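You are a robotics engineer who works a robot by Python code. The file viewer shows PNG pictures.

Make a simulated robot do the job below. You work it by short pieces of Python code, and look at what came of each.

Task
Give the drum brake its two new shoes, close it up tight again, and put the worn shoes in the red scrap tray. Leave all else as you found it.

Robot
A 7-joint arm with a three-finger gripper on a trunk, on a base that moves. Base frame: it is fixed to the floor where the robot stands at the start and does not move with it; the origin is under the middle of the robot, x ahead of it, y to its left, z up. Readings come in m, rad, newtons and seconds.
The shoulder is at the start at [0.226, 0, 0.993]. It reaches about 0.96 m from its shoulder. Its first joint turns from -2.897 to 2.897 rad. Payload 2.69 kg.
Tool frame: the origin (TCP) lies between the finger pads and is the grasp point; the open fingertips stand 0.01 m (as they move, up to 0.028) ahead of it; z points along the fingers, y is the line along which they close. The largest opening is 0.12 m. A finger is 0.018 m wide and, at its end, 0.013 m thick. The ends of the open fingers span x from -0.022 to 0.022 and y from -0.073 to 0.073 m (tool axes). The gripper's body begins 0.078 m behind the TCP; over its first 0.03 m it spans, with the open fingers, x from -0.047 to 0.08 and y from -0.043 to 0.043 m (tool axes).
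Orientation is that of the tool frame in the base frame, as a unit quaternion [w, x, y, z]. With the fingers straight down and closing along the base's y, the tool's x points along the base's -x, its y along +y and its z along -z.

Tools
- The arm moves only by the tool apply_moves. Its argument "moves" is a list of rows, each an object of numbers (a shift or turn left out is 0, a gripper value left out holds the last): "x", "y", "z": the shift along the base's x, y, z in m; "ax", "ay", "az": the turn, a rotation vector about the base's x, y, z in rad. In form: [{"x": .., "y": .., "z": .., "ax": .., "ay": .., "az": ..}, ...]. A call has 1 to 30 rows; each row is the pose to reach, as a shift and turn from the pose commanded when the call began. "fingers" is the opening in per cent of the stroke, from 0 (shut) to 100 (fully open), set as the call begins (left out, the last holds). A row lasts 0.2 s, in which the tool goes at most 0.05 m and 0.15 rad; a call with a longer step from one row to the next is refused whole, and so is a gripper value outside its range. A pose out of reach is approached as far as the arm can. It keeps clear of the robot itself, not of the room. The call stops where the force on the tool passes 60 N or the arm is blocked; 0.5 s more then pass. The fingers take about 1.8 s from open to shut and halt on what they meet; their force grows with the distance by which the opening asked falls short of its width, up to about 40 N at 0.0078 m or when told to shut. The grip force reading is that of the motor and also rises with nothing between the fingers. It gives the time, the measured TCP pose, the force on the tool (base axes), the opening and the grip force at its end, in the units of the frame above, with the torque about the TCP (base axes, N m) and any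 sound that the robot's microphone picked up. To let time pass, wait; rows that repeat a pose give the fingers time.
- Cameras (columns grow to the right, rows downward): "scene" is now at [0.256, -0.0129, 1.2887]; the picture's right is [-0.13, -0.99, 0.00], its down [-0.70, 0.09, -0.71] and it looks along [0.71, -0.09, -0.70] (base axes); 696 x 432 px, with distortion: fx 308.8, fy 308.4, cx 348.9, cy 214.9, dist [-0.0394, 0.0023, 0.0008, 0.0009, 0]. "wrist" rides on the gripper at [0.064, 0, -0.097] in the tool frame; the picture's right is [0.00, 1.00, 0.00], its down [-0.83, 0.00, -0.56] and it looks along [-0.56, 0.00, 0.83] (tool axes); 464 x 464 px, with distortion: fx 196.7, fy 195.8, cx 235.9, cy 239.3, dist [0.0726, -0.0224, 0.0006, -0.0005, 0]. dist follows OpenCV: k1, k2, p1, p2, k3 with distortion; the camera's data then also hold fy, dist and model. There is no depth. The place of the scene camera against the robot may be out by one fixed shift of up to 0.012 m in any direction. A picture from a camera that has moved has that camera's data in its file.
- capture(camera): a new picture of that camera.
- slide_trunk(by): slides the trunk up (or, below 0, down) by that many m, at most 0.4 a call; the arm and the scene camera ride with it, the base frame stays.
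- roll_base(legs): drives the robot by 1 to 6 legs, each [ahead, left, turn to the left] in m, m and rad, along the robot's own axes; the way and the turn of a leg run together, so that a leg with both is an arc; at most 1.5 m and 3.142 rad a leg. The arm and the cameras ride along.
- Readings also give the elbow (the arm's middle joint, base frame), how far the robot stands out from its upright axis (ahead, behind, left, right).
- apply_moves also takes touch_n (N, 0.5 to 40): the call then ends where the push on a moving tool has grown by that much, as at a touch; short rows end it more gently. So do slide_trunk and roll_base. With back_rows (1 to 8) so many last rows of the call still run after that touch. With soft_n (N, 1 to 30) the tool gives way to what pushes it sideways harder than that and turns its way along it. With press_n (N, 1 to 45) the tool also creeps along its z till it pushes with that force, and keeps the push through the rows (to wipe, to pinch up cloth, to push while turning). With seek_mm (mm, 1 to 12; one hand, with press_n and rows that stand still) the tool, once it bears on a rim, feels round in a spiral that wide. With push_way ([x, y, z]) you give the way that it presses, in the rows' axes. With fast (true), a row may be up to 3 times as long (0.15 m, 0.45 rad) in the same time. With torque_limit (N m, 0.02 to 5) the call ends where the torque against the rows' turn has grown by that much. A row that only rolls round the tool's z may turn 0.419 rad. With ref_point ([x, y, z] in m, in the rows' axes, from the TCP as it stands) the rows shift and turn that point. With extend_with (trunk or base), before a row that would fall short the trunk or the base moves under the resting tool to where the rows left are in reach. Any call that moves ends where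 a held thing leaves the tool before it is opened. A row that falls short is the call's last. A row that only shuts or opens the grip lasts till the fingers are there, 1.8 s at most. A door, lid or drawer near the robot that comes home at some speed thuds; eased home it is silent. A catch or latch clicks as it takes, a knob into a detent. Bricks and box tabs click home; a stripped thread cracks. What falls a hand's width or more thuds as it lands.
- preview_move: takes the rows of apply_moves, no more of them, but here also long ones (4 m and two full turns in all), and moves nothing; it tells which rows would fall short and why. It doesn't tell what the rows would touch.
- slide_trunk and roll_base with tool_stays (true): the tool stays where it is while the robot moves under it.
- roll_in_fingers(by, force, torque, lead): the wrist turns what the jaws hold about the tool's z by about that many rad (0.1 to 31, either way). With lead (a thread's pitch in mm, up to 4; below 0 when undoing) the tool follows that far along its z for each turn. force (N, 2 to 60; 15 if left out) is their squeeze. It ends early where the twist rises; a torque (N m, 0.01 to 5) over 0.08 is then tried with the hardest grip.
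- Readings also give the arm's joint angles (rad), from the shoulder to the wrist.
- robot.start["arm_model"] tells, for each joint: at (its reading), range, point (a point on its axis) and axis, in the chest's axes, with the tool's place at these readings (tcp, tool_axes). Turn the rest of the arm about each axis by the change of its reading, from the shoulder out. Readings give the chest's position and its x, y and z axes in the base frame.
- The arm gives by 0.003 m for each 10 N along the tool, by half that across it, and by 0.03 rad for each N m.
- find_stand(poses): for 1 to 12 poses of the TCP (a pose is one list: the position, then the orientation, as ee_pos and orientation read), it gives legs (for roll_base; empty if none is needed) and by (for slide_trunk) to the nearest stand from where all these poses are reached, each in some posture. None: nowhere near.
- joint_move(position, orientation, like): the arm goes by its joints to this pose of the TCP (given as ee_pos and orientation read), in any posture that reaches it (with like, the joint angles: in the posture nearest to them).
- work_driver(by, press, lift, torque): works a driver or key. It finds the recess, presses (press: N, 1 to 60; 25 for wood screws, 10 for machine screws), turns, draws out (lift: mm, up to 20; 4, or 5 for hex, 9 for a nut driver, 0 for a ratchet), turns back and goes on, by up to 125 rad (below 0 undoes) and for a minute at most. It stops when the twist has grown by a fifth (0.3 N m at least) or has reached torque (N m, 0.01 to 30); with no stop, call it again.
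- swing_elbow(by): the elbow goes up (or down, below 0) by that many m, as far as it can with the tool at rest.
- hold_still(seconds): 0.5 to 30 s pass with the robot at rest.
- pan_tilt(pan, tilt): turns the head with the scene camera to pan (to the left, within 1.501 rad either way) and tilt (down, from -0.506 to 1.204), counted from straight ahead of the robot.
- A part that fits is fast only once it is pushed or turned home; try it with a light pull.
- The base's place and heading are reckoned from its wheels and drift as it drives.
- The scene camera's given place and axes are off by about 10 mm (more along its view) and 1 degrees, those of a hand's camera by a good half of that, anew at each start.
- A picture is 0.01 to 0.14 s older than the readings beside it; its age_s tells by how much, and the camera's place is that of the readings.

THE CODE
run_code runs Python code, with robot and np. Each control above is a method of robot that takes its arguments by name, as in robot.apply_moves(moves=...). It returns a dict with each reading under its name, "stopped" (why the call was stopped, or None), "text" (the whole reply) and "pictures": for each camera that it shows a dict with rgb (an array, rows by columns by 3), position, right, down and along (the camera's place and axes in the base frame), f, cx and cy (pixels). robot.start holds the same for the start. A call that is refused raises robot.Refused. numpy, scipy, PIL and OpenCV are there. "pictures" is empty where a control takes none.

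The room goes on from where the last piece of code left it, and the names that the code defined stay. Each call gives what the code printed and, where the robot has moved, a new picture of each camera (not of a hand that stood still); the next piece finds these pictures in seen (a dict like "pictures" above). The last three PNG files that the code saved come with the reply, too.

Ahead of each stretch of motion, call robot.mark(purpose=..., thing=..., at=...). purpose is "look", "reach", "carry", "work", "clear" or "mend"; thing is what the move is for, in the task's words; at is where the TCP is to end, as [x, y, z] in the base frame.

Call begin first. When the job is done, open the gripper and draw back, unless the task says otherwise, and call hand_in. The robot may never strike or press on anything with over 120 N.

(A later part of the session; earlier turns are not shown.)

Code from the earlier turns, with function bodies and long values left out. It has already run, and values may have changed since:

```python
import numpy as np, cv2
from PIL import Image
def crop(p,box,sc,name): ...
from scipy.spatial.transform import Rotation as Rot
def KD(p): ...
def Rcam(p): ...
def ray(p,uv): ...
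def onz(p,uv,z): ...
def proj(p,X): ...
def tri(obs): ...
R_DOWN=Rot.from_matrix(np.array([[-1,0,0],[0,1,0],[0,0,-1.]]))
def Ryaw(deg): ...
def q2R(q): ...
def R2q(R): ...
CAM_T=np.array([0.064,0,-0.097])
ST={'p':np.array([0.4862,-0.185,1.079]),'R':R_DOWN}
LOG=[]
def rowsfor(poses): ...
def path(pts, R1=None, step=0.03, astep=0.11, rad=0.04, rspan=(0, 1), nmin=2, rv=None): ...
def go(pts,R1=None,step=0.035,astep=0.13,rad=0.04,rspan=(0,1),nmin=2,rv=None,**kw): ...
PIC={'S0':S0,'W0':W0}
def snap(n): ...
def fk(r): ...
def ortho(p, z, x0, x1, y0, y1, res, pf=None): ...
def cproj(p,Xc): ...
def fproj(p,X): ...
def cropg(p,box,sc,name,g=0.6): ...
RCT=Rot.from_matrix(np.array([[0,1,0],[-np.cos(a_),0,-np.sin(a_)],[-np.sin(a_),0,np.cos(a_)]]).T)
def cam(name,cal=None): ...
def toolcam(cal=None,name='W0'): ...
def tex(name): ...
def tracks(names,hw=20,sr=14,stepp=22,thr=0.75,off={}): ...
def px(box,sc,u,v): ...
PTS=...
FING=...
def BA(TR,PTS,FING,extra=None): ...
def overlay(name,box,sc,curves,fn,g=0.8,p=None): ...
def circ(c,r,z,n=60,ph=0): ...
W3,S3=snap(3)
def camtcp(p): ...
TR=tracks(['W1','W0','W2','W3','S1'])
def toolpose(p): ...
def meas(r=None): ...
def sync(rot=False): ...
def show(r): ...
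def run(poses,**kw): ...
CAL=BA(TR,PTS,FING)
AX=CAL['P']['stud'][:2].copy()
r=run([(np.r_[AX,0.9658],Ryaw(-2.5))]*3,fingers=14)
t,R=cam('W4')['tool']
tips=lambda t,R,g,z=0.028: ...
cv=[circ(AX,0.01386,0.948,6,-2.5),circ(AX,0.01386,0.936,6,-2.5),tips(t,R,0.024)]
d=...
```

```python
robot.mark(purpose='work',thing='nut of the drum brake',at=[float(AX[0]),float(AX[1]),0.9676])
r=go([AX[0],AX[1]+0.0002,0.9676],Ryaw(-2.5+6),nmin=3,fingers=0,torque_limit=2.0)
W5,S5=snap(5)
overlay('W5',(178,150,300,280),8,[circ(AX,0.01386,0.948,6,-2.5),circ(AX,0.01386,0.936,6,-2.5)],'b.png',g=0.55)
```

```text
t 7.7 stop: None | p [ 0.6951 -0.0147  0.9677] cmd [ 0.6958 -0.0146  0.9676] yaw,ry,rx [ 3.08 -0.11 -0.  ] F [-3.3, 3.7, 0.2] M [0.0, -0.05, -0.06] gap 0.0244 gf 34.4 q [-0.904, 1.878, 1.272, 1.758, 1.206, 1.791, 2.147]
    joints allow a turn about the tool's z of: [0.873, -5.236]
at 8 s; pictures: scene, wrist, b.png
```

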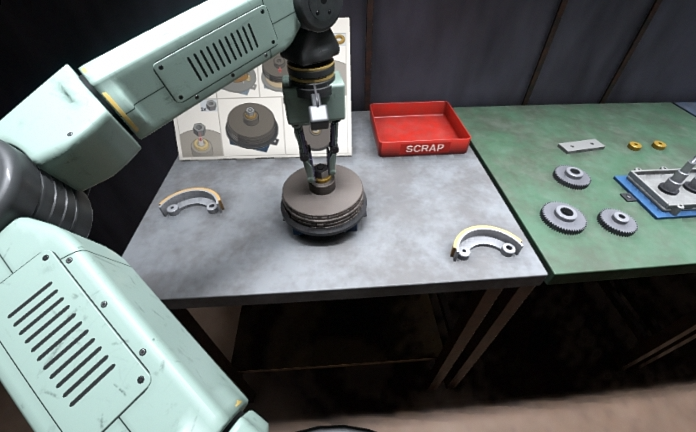

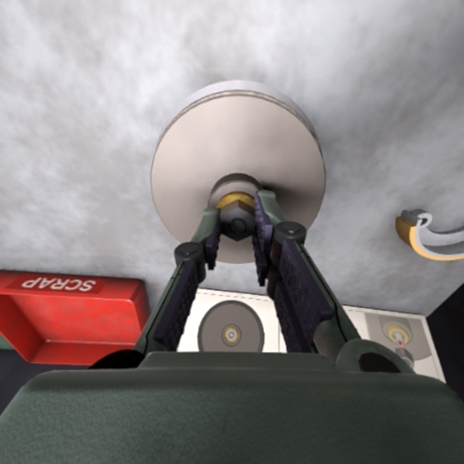

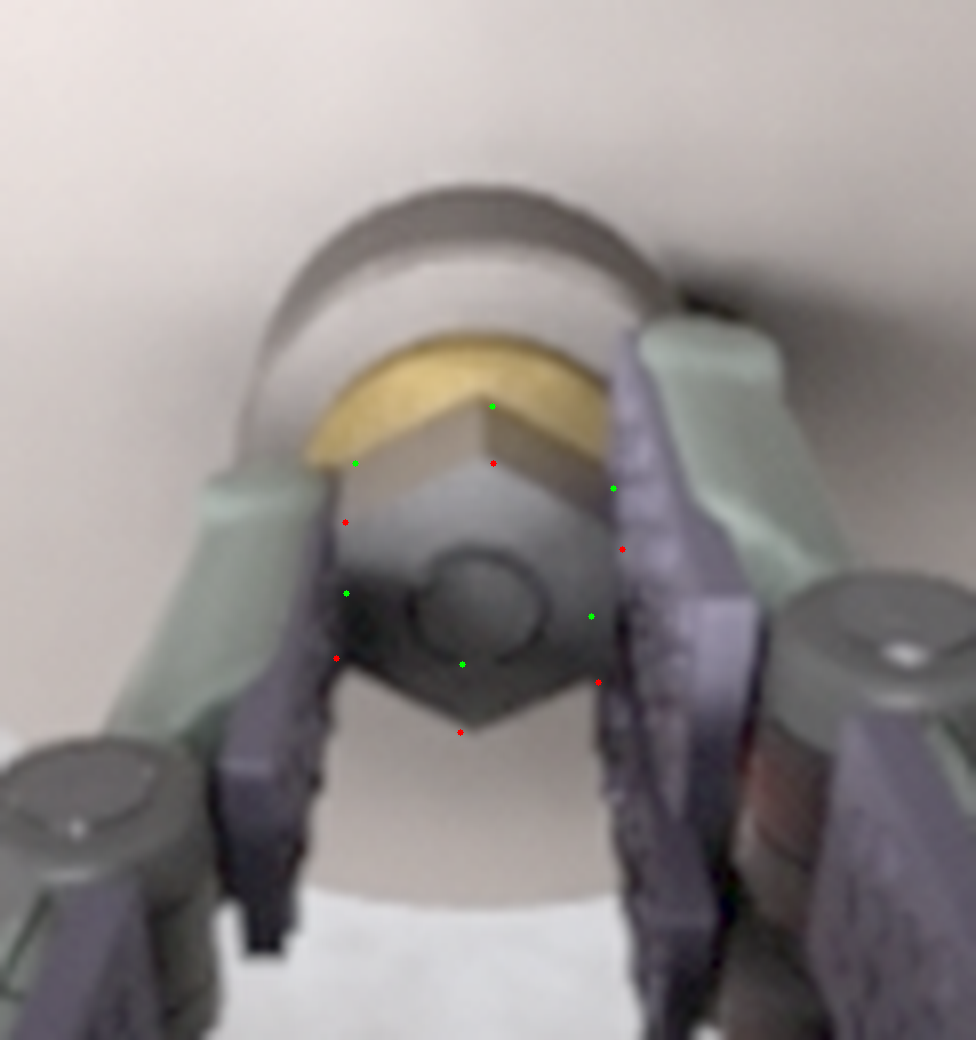

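```python
YAW={'a':3.5}
def spin(to,dp=(0,0,0),amax=0.38,pre=0,**kw):
    a0=YAW['a']; d=np.radians(to-a0)
    for n in range(1,40):
        t=np.arange(1,n+1)/n; u=0.6*t+0.4*(0.5-0.5*np.cos(np.pi*t))
        if np.max(np.diff(np.r_[0,u]))*abs(d)<=amax: break
    dp=np.array(dp,float)
    rows=[dict(x=0.,y=0.,z=0.,az=0.)]*pre+[dict(x=float(dp[0]*k),y=float(dp[1]*k),z=float(dp[2]*k),az=float(d*k)) for k in u]
    r=robot.apply_moves(moves=rows,**kw)
    if r['stopped'] is None:
        ST['p']=ST['p']+dp; ST['R']=Rot.from_rotvec([0,0,d])*ST['R']; YAW['a']=to
    else:
        ST['p'],ST['R']=meas(r); y=(ST['R']*R_DOWN.inv()).as_euler('zyx',degrees=True)[0]; mid=(a0+to)/2
        YAW['a']=mid+(y-mid+180)%360-180
    show(r); return r
robot.mark(purpose='work',thing='nut of the drum brake',at=[0.6953,-0.0142,0.9695])
try:
    r=spin(267.5,(-0.0004,0.0004,0.0019),torque_limit=1.0)
    W6,S6=snap(6)
    cropg(W6,(178,150,300,280),8,'a.png');cropg(S6,(295,145,350,200),18,'b.png')
except robot.Refused as e: print('refused',e)
```

```text
t 11.2 stop: None | p [ 0.6934 -0.0165  0.9685] cmd [ 0.6954 -0.0142  0.9695] yaw,ry,rx [-92.71   0.26  -0.35] F [-6.8, -5.1, -0.8] M [-0.23, 0.01, 0.03] gap 0.024 gf 34.3 q [-0.937, 1.997, 1.36, 1.756, 1.103, 1.681, -2.416]
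    joints allow a turn about the tool's z of: [5.411, -0.524]
at 11 s; pictures: scene, wrist, a.png, b.png
```

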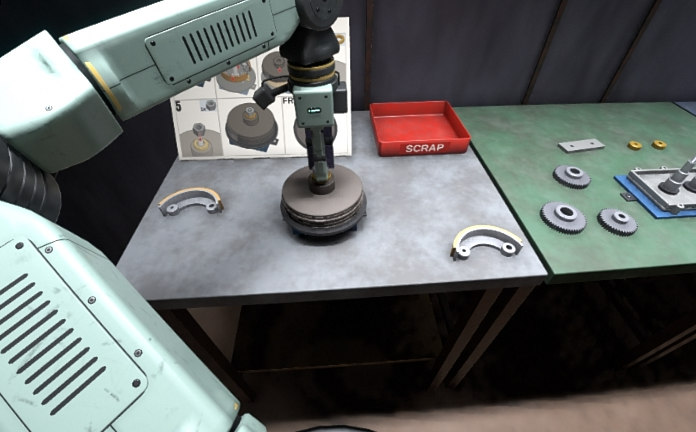

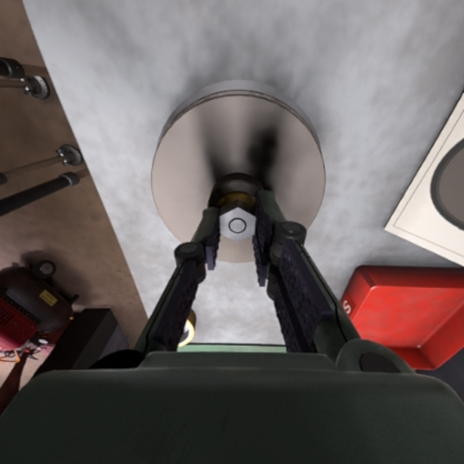

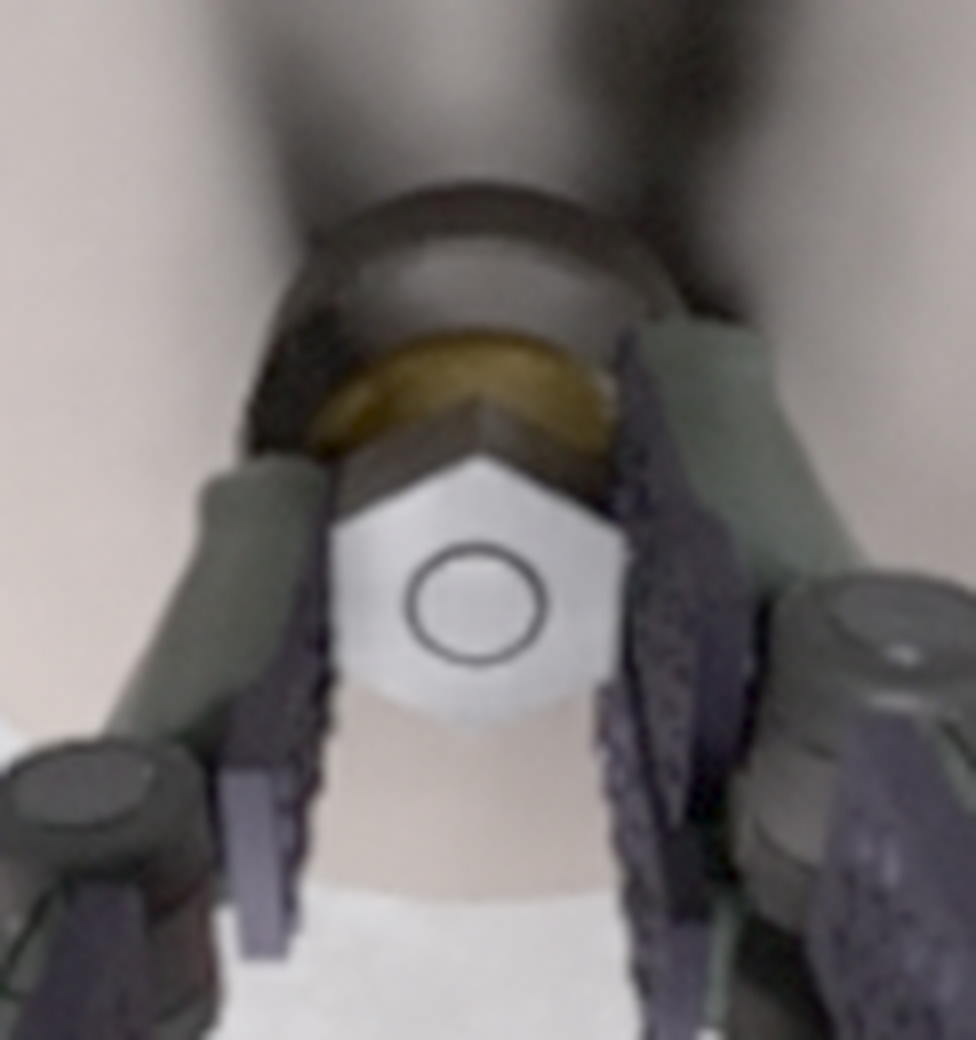

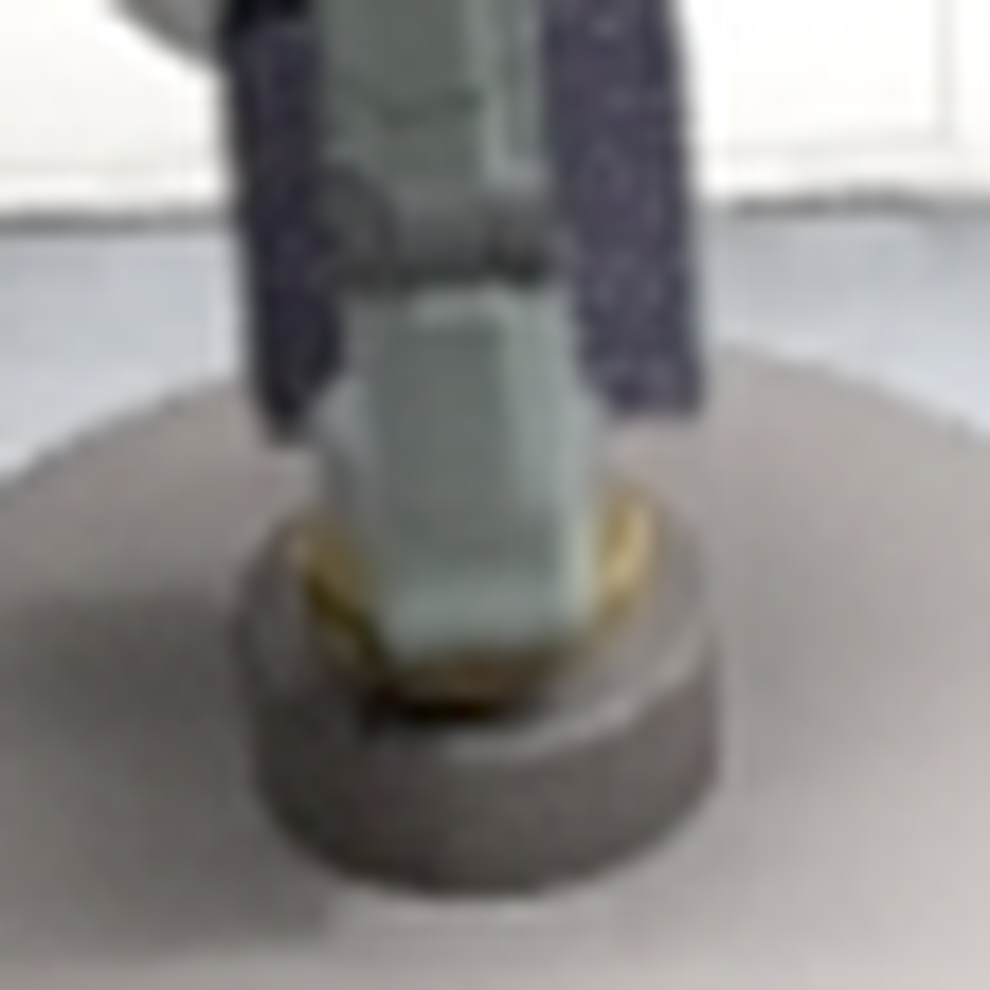

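```python
PTS['stud']['W4']=px((178,150),8,477,607);PTS['stud']['W5']=px((178,150),8,477,607);PTS['stud']['W6']=px((178,150),8,477,604)
PTS['cardc']['W6']=np.array([384.5,228.5])
cropg(W6,(370,210,410,250),20,'a.png',g=1)
TR=tracks(['W1','W0','W2','W3','W4','W5','W6','S1']); print(len(TR),sum('W6' in o for _,o in TR))
CAL=BA(TR,PTS,FING)
for n in '0123456':
    t,R=cam('W'+n)['tool']; print(t,(R*R_DOWN.inv()).as_rotvec(), R.inv().apply(CAL['P']['stud']-t))
```

```text
137 19
rms 0.5146663935039053 n 1279
w [ 0.0057  0.0002 -0.0045  0.0096 -0.0071 -0.0012] +- [0.0003 0.0003 0.0008 0.001  0.0011 0.0022]
s [ 0.0049  0.0015 -0.0182  0.0128  0.013  -0.0029] +- [0.001  0.0011 0.0011 0.001  0.001  0.0023]
zt 0.8367387310570168 +- 0.0010666089997282584
fz [0.01   0.0279] +- [0.0007 0.0009]
W0 [ 0.0003 -0.     -0.0001  0.0008  0.0009  0.0008]
W1 [ 0.0003 -0.0002 -0.0002 -0.0006  0.     -0.0002]
W2 [-0.0008 -0.0006  0.     -0.0012  0.001   0.0007]
W3 [-0.0006  0.0005  0.0011  0.0003 -0.0005  0.0014]
W4 [-0.0001 -0.     -0.0003 -0.      0.0005  0.0016]
W5 [ 0.0001 -0.0001 -0.0003  0.0002 -0.0005 -0.0138]
W6 [ 0.0006  0.0004  0.0001 -0.0015 -0.0004 -0.0021]
stud [ 0.694  -0.015   0.9514] +- [0.0005 0.0003 0.001 ]
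cardc [ 0.8834 -0.0946  0.8393] +- [0.0014 0.0009 0.0016]
cardeye [ 0.9219 -0.014   0.8969] +- [0.0032 0.0008 0.0022]
Rsmall [ 0.5583 -0.2443  0.8516] +- [0.0017 0.0012 0.0028]
Rbig [ 0.554  -0.3241  0.852 ] +- [0.0019 0.002  0.0032]
Lsmall [0.7433 0.2886 0.8497] +- [0.0017 0.0019 0.002 ]
[ 0.4862 -0.1842  1.0792] [0.0002 0.0003 0.0019] [-0.2082  0.1688  0.1277]
[ 0.6079 -0.0272  1.0589] [-0.0013  0.0009  0.0016] [-0.0862  0.0122  0.1074]
[ 0.6918 -0.0145  0.9995] [-0.0051 -0.001  -0.044 ] [-0.0022 -0.0001  0.0481]
[ 0.6965 -0.016   0.9676] [-0.0028 -0.0005 -0.0431] [0.0026 0.001  0.0161]
[ 0.6954 -0.0149  0.9675] [-0.0008 -0.0022 -0.0444] [ 0.0015 -0.0001  0.0161]
[ 0.6953 -0.0147  0.9675] [-0.0005 -0.0025  0.0421] [ 0.0013 -0.0002  0.0161]
[ 0.694  -0.0162  0.9686] [-0.0091 -0.0026 -1.6185] [0.0014 0.     0.0172]
at 11 s; pictures: a.png
```

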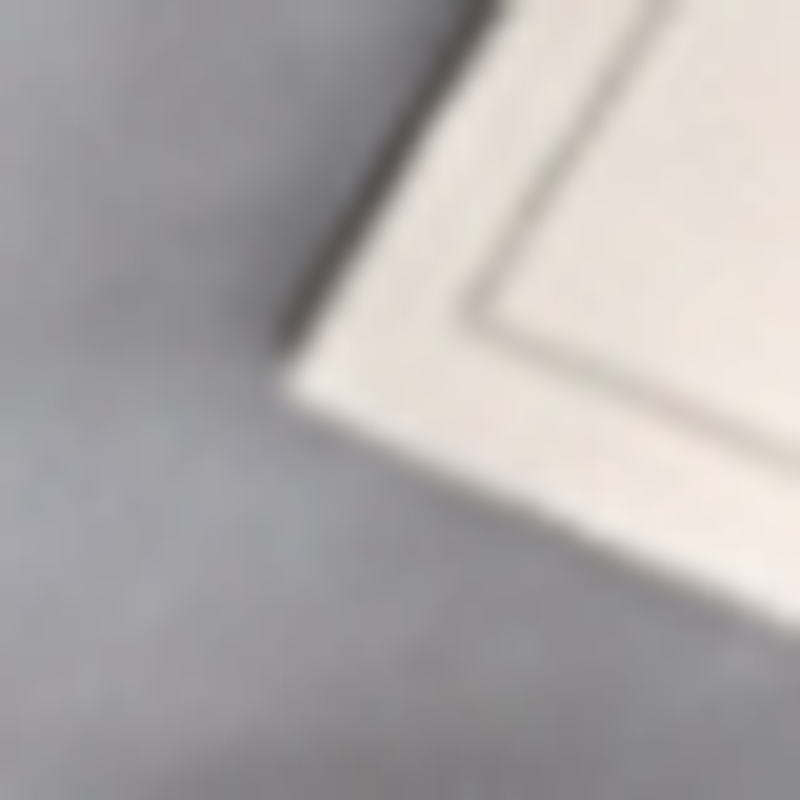

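```python
import time
def snap(n):
    time.sleep(0.15)
    PIC['S%s'%n]=robot.capture(camera='scene')['pictures']['scene']
    PIC['W%s'%n]=robot.capture(camera='wrist')['pictures']['wrist']
    for k in 'WS':
        PIC[k+str(n)]['cmd']=(ST['p'].copy(),ST['R']); PIC[k+str(n)]['read']=LOG[-1]
    return PIC['W%s'%n],PIC['S%s'%n]
PTS['stud'].pop('W5'); PTS['cardc']['W6']=px((370,210),20,275,385)
TR=tracks(['W1','W0','W2','W3','W4','W6','S1']); CAL=BA(TR,PTS,FING); AX=CAL['P']['stud'][:2].copy()
TURN={'deg':270}
robot.mark(purpose='work',thing='nut of the drum brake',at=[float(AX[0]),float(AX[1]),0.972])
r=spin(-32.5,(AX[0]-ST['p'][0]+0.0003,AX[1]-ST['p'][1]+0.0003,-0.0007),pre=1,fingers=31)
r=spin(267.5,(0,0,0.0028),pre=1,fingers=16,torque_limit=1.0); TURN['deg']+=300
W7,S7=snap(7); cropg(W7,(178,150,300,280),8,'a.png')
```

```text
rms 0.40544244153680925 n 1157
w [ 0.0056  0.0001 -0.0046  0.0094 -0.0064 -0.0013] +- [0.0003 0.0003 0.0008 0.001  0.0011 0.0023]
s [ 0.0048  0.0016 -0.0182  0.013   0.0132 -0.0033] +- [0.001  0.0011 0.0011 0.001  0.0011 0.0023]
zt 0.8364993693958304 +- 0.0010935431792278188
fz [0.01   0.0279] +- [0.0007 0.0009]
W0 [ 0.0002 -0.0001 -0.0001  0.0008  0.0007  0.0006]
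W1 [ 0.0004 -0.0002 -0.0003 -0.0005 -0.     -0.0007]
W2 [-0.0008 -0.0006 -0.0001 -0.0012  0.0008  0.0001]
W3 [-0.0005  0.0005  0.001   0.0004 -0.0006  0.0009]
W4 [-0.0001  0.     -0.0005 -0.0001  0.0003  0.001 ]
W6 [ 0.0006  0.0004  0.0002 -0.0014 -0.0005 -0.0029]
stud [ 0.694  -0.015   0.9514] +- [0.0005 0.0004 0.001 ]
cardc [ 0.8814 -0.0944  0.8405] +- [0.0014 0.0009 0.0016]
cardeye [ 0.9217 -0.0141  0.8968] +- [0.0032 0.0008 0.0022]
Rsmall [ 0.5583 -0.2444  0.8513] +- [0.0017 0.0013 0.0028]
Rbig [ 0.554  -0.3243  0.8515] +- [0.0019 0.002  0.0032]
Lsmall [0.7433 0.2887 0.8496] +- [0.0017 0.0019 0.002 ]
t 15.8 stop: None | p [ 0.6946 -0.0162  0.9698] cmd [ 0.6943 -0.0147  0.9688] yaw,ry,rx [-32.77  -0.02  -0.22] F [0.4, 0.6, 0.4] M [0.03, -0.03, 0.0] gap 0.037 gf 0.2 q [-0.883, 1.826, 1.227, 1.752, 1.244, 1.847, 2.754]
    joints allow a turn about the tool's z of: [0.175, -5.76]
t 20.3 stop: None | p [ 0.6924 -0.0162  0.9712] cmd [ 0.6943 -0.0147  0.9716] yaw,ry,rx [-92.59   0.36  -0.08] F [-2.6, -2.9, -4.7] M [-0.18, -0.01, -0.02] gap 0.0242 gf 22.8 q [-0.929, 1.97, 1.335, 1.754, 1.126, 1.714, -2.431]
    joints allow a turn about the tool's z of: [5.411, -0.524]
at 20 s; pictures: scene, wrist, a.png
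```

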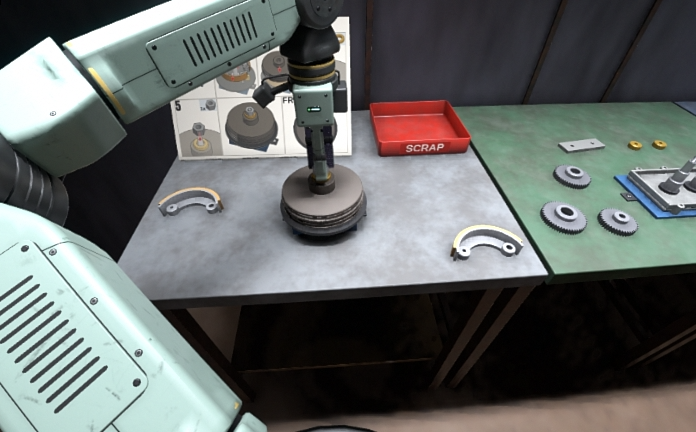

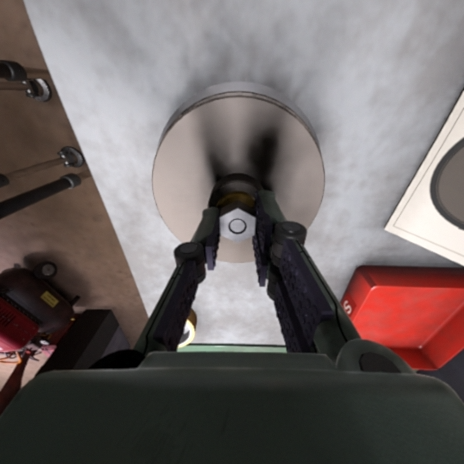

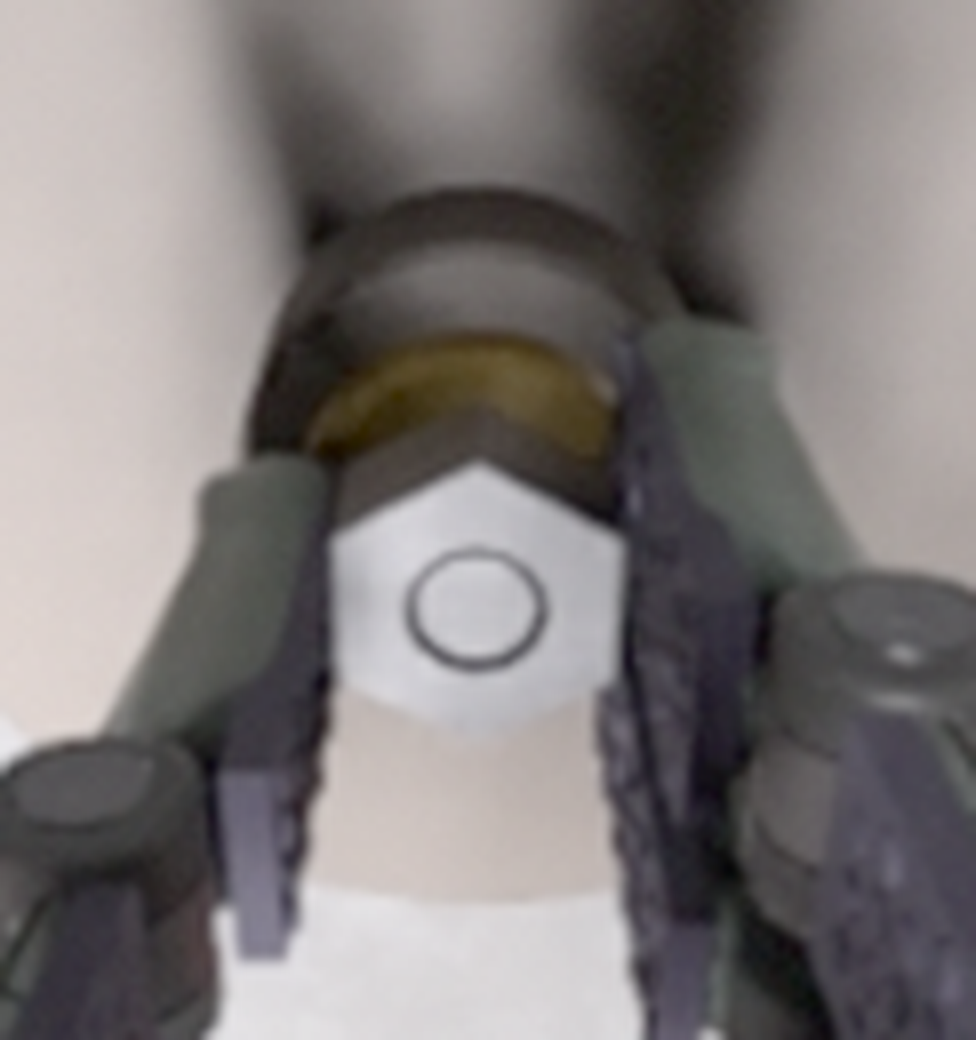

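```python
robot.mark(purpose='work',thing='nut of the drum brake',at=[float(AX[0]),float(AX[1]),0.977])
for i in range(4):
    r=spin(-32.5,(0,0,-0.0015),pre=1,fingers=31)
    if r['stopped']: break
    r=spin(267.5,(0,0,0.0028),pre=1,fingers=16,torque_limit=1.0); TURN['deg']+=300
    if r['stopped'] or r['contact_force'][2]>-2.5: break
print(TURN)
W8,S8=snap(8); cropg(W8,(178,150,300,280),8,'a.png');cropg(S8,(295,140,350,195),18,'b.png')
```

```text
t 25.0 stop: None | p [ 0.6949 -0.0156  0.9699] cmd [ 0.6943 -0.0147  0.9701] yaw,ry,rx [-32.75   0.09  -0.12] F [0.0, -0.3, 0.6] M [-0.02, -0.01, 0.0] gap 0.0375 gf 0.0 q [-0.895, 1.857, 1.253, 1.752, 1.218, 1.817, 2.765]
    joints allow a turn about the tool's z of: [0.175, -5.76]
t 29.4 stop: None | p [ 0.6931 -0.0171  0.971 ] cmd [ 0.6943 -0.0147  0.9729] yaw,ry,rx [-92.41   0.29  -0.3 ] F [-3.3, -0.9, -3.4] M [0.01, -0.08, -0.01] gap 0.024 gf 22.7 q [-0.939, 2.009, 1.361, 1.752, 1.093, 1.679, -2.416]
    joints allow a turn about the tool's z of: [5.411, -0.524]
t 34.4 stop: None | p [ 0.6935 -0.0158  0.9697] cmd [ 0.6943 -0.0147  0.9714] yaw,ry,rx [-32.53   0.09  -0.16] F [0.4, -0.9, -0.3] M [0.01, 0.02, 0.0] gap 0.0378 gf 0.0 q [-0.888, 1.833, 1.229, 1.754, 1.236, 1.845, 2.751]
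    joints allow a turn about the tool's z of: [0.175, -5.76]
t 38.8 stop: None | p [ 0.693  -0.0162  0.971 ] cmd [ 0.6943 -0.0147  0.9742] yaw,ry,rx [-92.54   0.18  -0.17] F [-2.9, -2.2, -5.4] M [0.05, 0.1, -0.03] gap 0.0241 gf 19.4 q [-0.932, 1.97, 1.332, 1.754, 1.126, 1.714, -2.431]
    joints allow a turn about the tool's z of: [5.411, -0.524]
t 43.5 stop: None | p [ 0.6947 -0.0152  0.972 ] cmd [ 0.6943 -0.0147  0.9727] yaw,ry,rx [-32.58   0.06  -0.11] F [-0.3, 0.0, -0.2] M [0.0, -0.02, 0.0] gap 0.0374 gf 0.0 q [-0.894, 1.855, 1.244, 1.747, 1.22, 1.827, 2.763]
    joints allow a turn about the tool's z of: [0.175, -5.76]
t 48.0 stop: None | p [ 0.6922 -0.0164  0.9748] cmd [ 0.6943 -0.0147  0.9755] yaw,ry,rx [-92.25   0.03  -0.17] F [-2.9, -2.7, -0.3] M [-0.04, 0.05, -0.02] gap 0.024 gf 23.0 q [-0.941, 2.011, 1.358, 1.751, 1.094, 1.681, -2.417]
    joints allow a turn about the tool's z of: [5.411, -0.524]
{'deg': 1470}
at 48 s; pictures: scene, wrist, a.png, b.png
```

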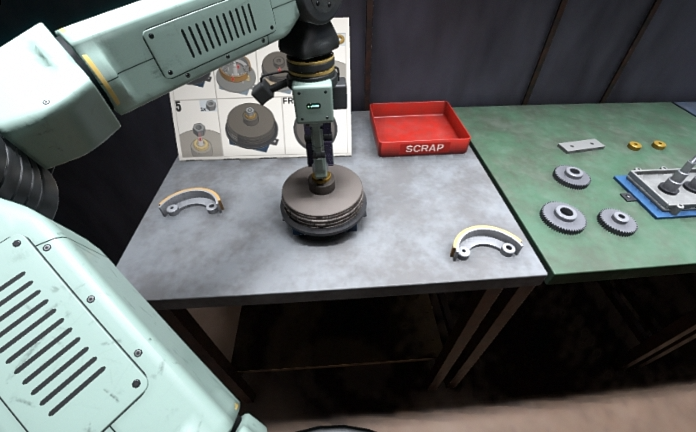

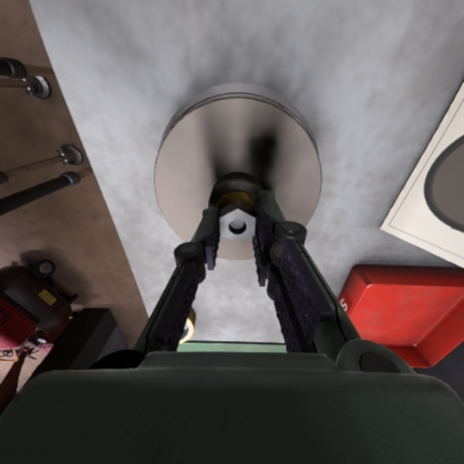

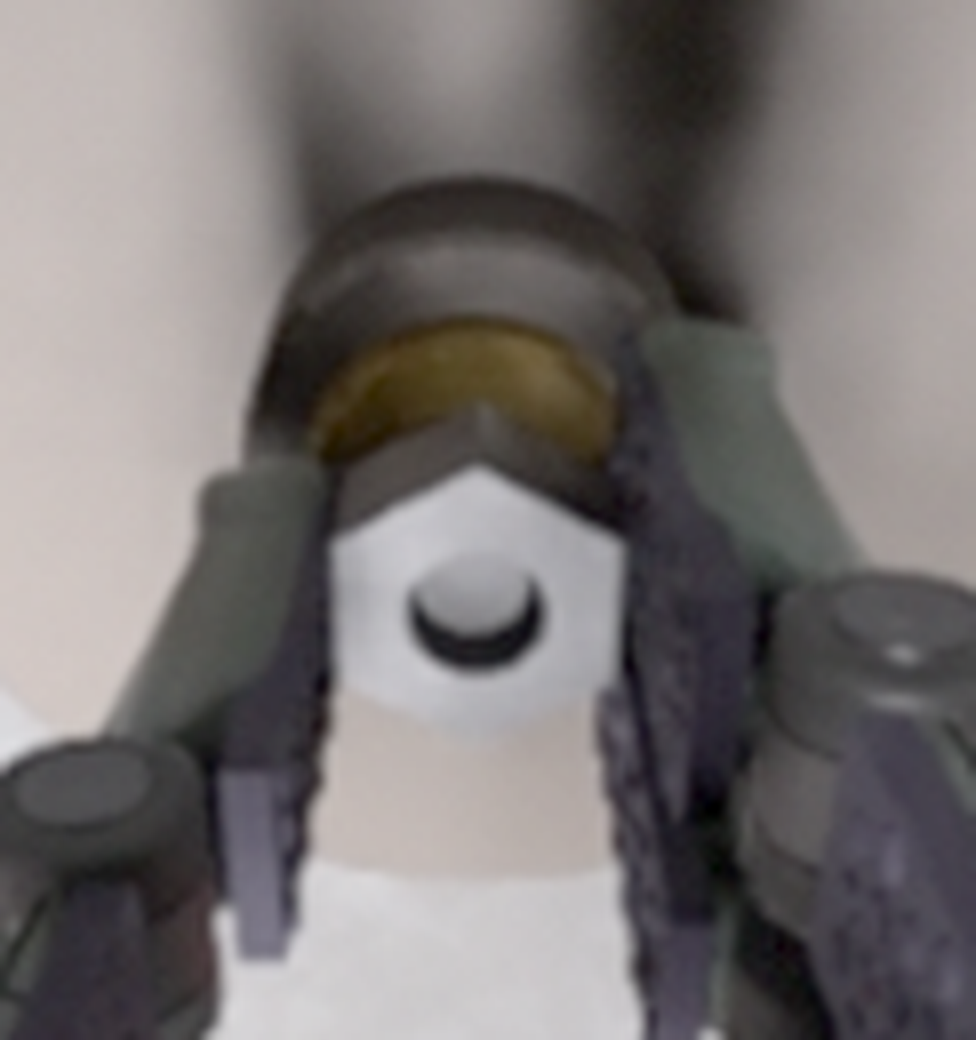

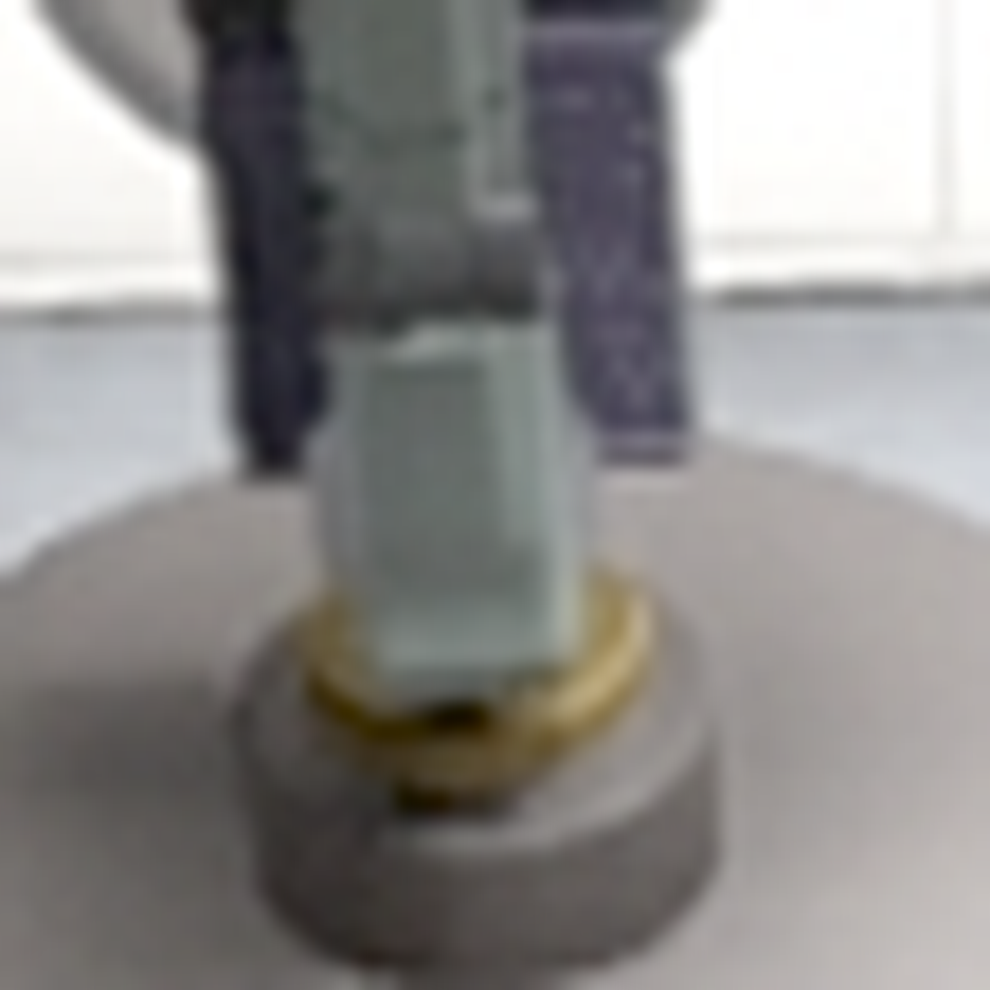

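```python
robot.mark(purpose='carry',thing='nut of the drum brake',at=[0.62,0.185,0.867])
r=go(ST['p']+[-0.0006,-0.0006,0.016],step=0.005,touch_n=6)
W9,S9=snap(9); cropg(W9,(178,150,300,280),8,'a.png');cropg(S9,(295,140,350,195),18,'b.png')
```

```text
t 49.2 stop: None | p [ 0.6926 -0.0163  0.9924] cmd [ 0.6937 -0.0153  0.9915] yaw,ry,rx [-92.36  -0.25  -0.13] F [-0.4, 0.9, 0.4] M [-0.01, 0.0, 0.0] gap 0.024 gf 22.8 q [-0.939, 2.033, 1.335, 1.723, 1.075, 1.705, -2.403]
    joints allow a turn about the tool's z of: [5.411, -0.524]
at 49 s; pictures: scene, wrist, a.png, b.png
```

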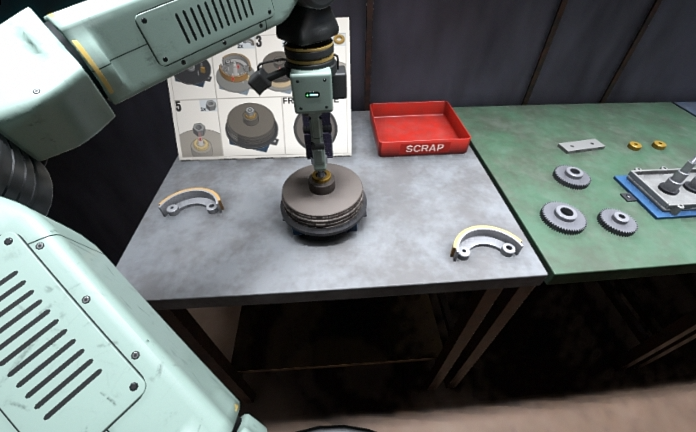

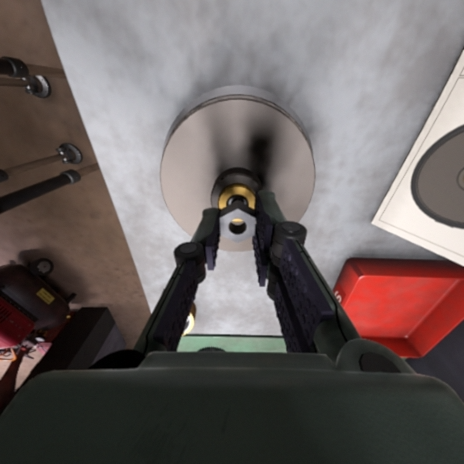

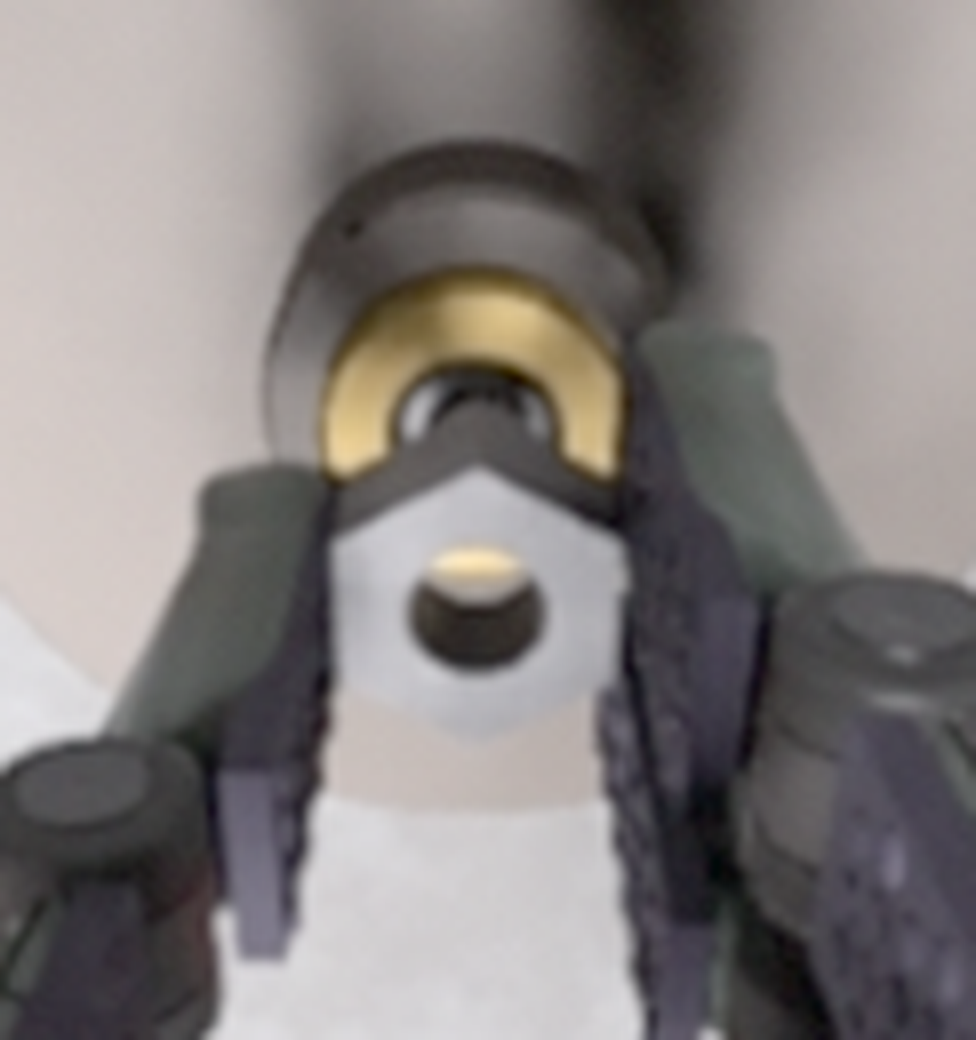

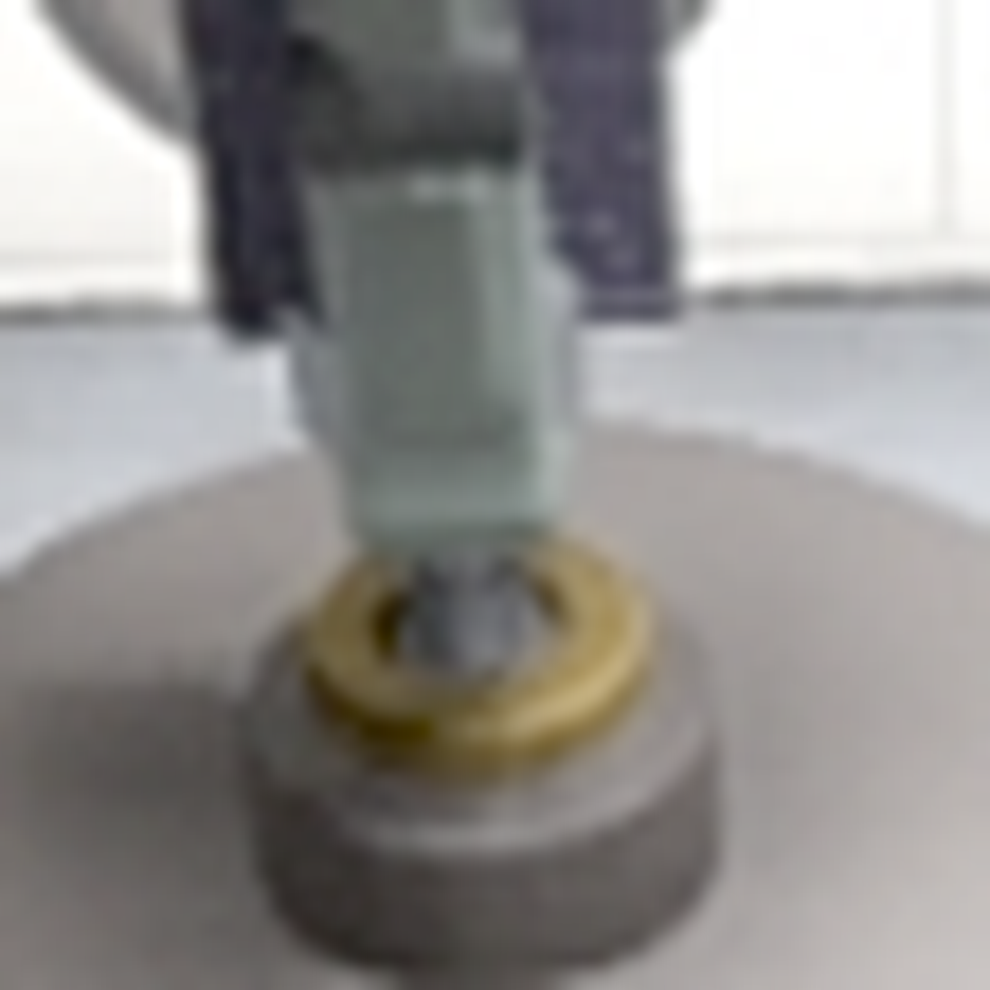

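```python
sync()
robot.mark(purpose='carry',thing='nut of the drum brake',at=[0.62,0.185,0.867])
r=go([ST['p']+[0,0.002,0.014],[0.62,0.185,0.965],[0.62,0.185,0.875]],rad=0.06,step=0.04)
if r['stopped'] is None:
    r=go([0.62,0.185,0.861],step=0.002,touch_n=2.5)
W10,S10=snap(10); cropg(W10,(178,150,300,280),8,'a.png');crop(S10,(160,10,360,165),6,'b.png');cropg(S10,(295,145,350,200),18,'c.png',g=0.9)
```

```text
t 51.6 stop: None | p [0.6222 0.1842 0.8746] cmd [0.62  0.185 0.875] yaw,ry,rx [-92.35  -0.21  -0.1 ] F [0.6, 1.3, -0.7] M [0.02, 0.01, 0.0] gap 0.024 gf 22.9 q [-1.457, 1.775, 1.391, 1.984, 1.311, 1.646, -2.084]
    joints allow a turn about the tool's z of: [5.061, -0.873]
t 53.3 stop: stopped in row 6: the force on the tool changed by as much as was asked; the commanded pose now lies on the row's line, as far along as the tool got | p [0.6199 0.1842 0.868 ] cmd [0.6199 0.1842 0.868 ] yaw,ry,rx [-92.35  -0.21  -0.09] F [-0.2, -0.3, 0.4] M [0.01, 0.0, 0.0] gap 0.024 gf 22.7 q [-1.464, 1.768, 1.401, 1.997, 1.321, 1.637, -2.087]
    joints allow a turn about the tool's z of: [5.061, -0.873]
    stopped in row 6: the force on the tool changed by as much as was asked; the commanded pose now lies on the row's line, as far along as the tool got
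at 53 s; pictures: scene, wrist, a.png, b.png, c.png
```

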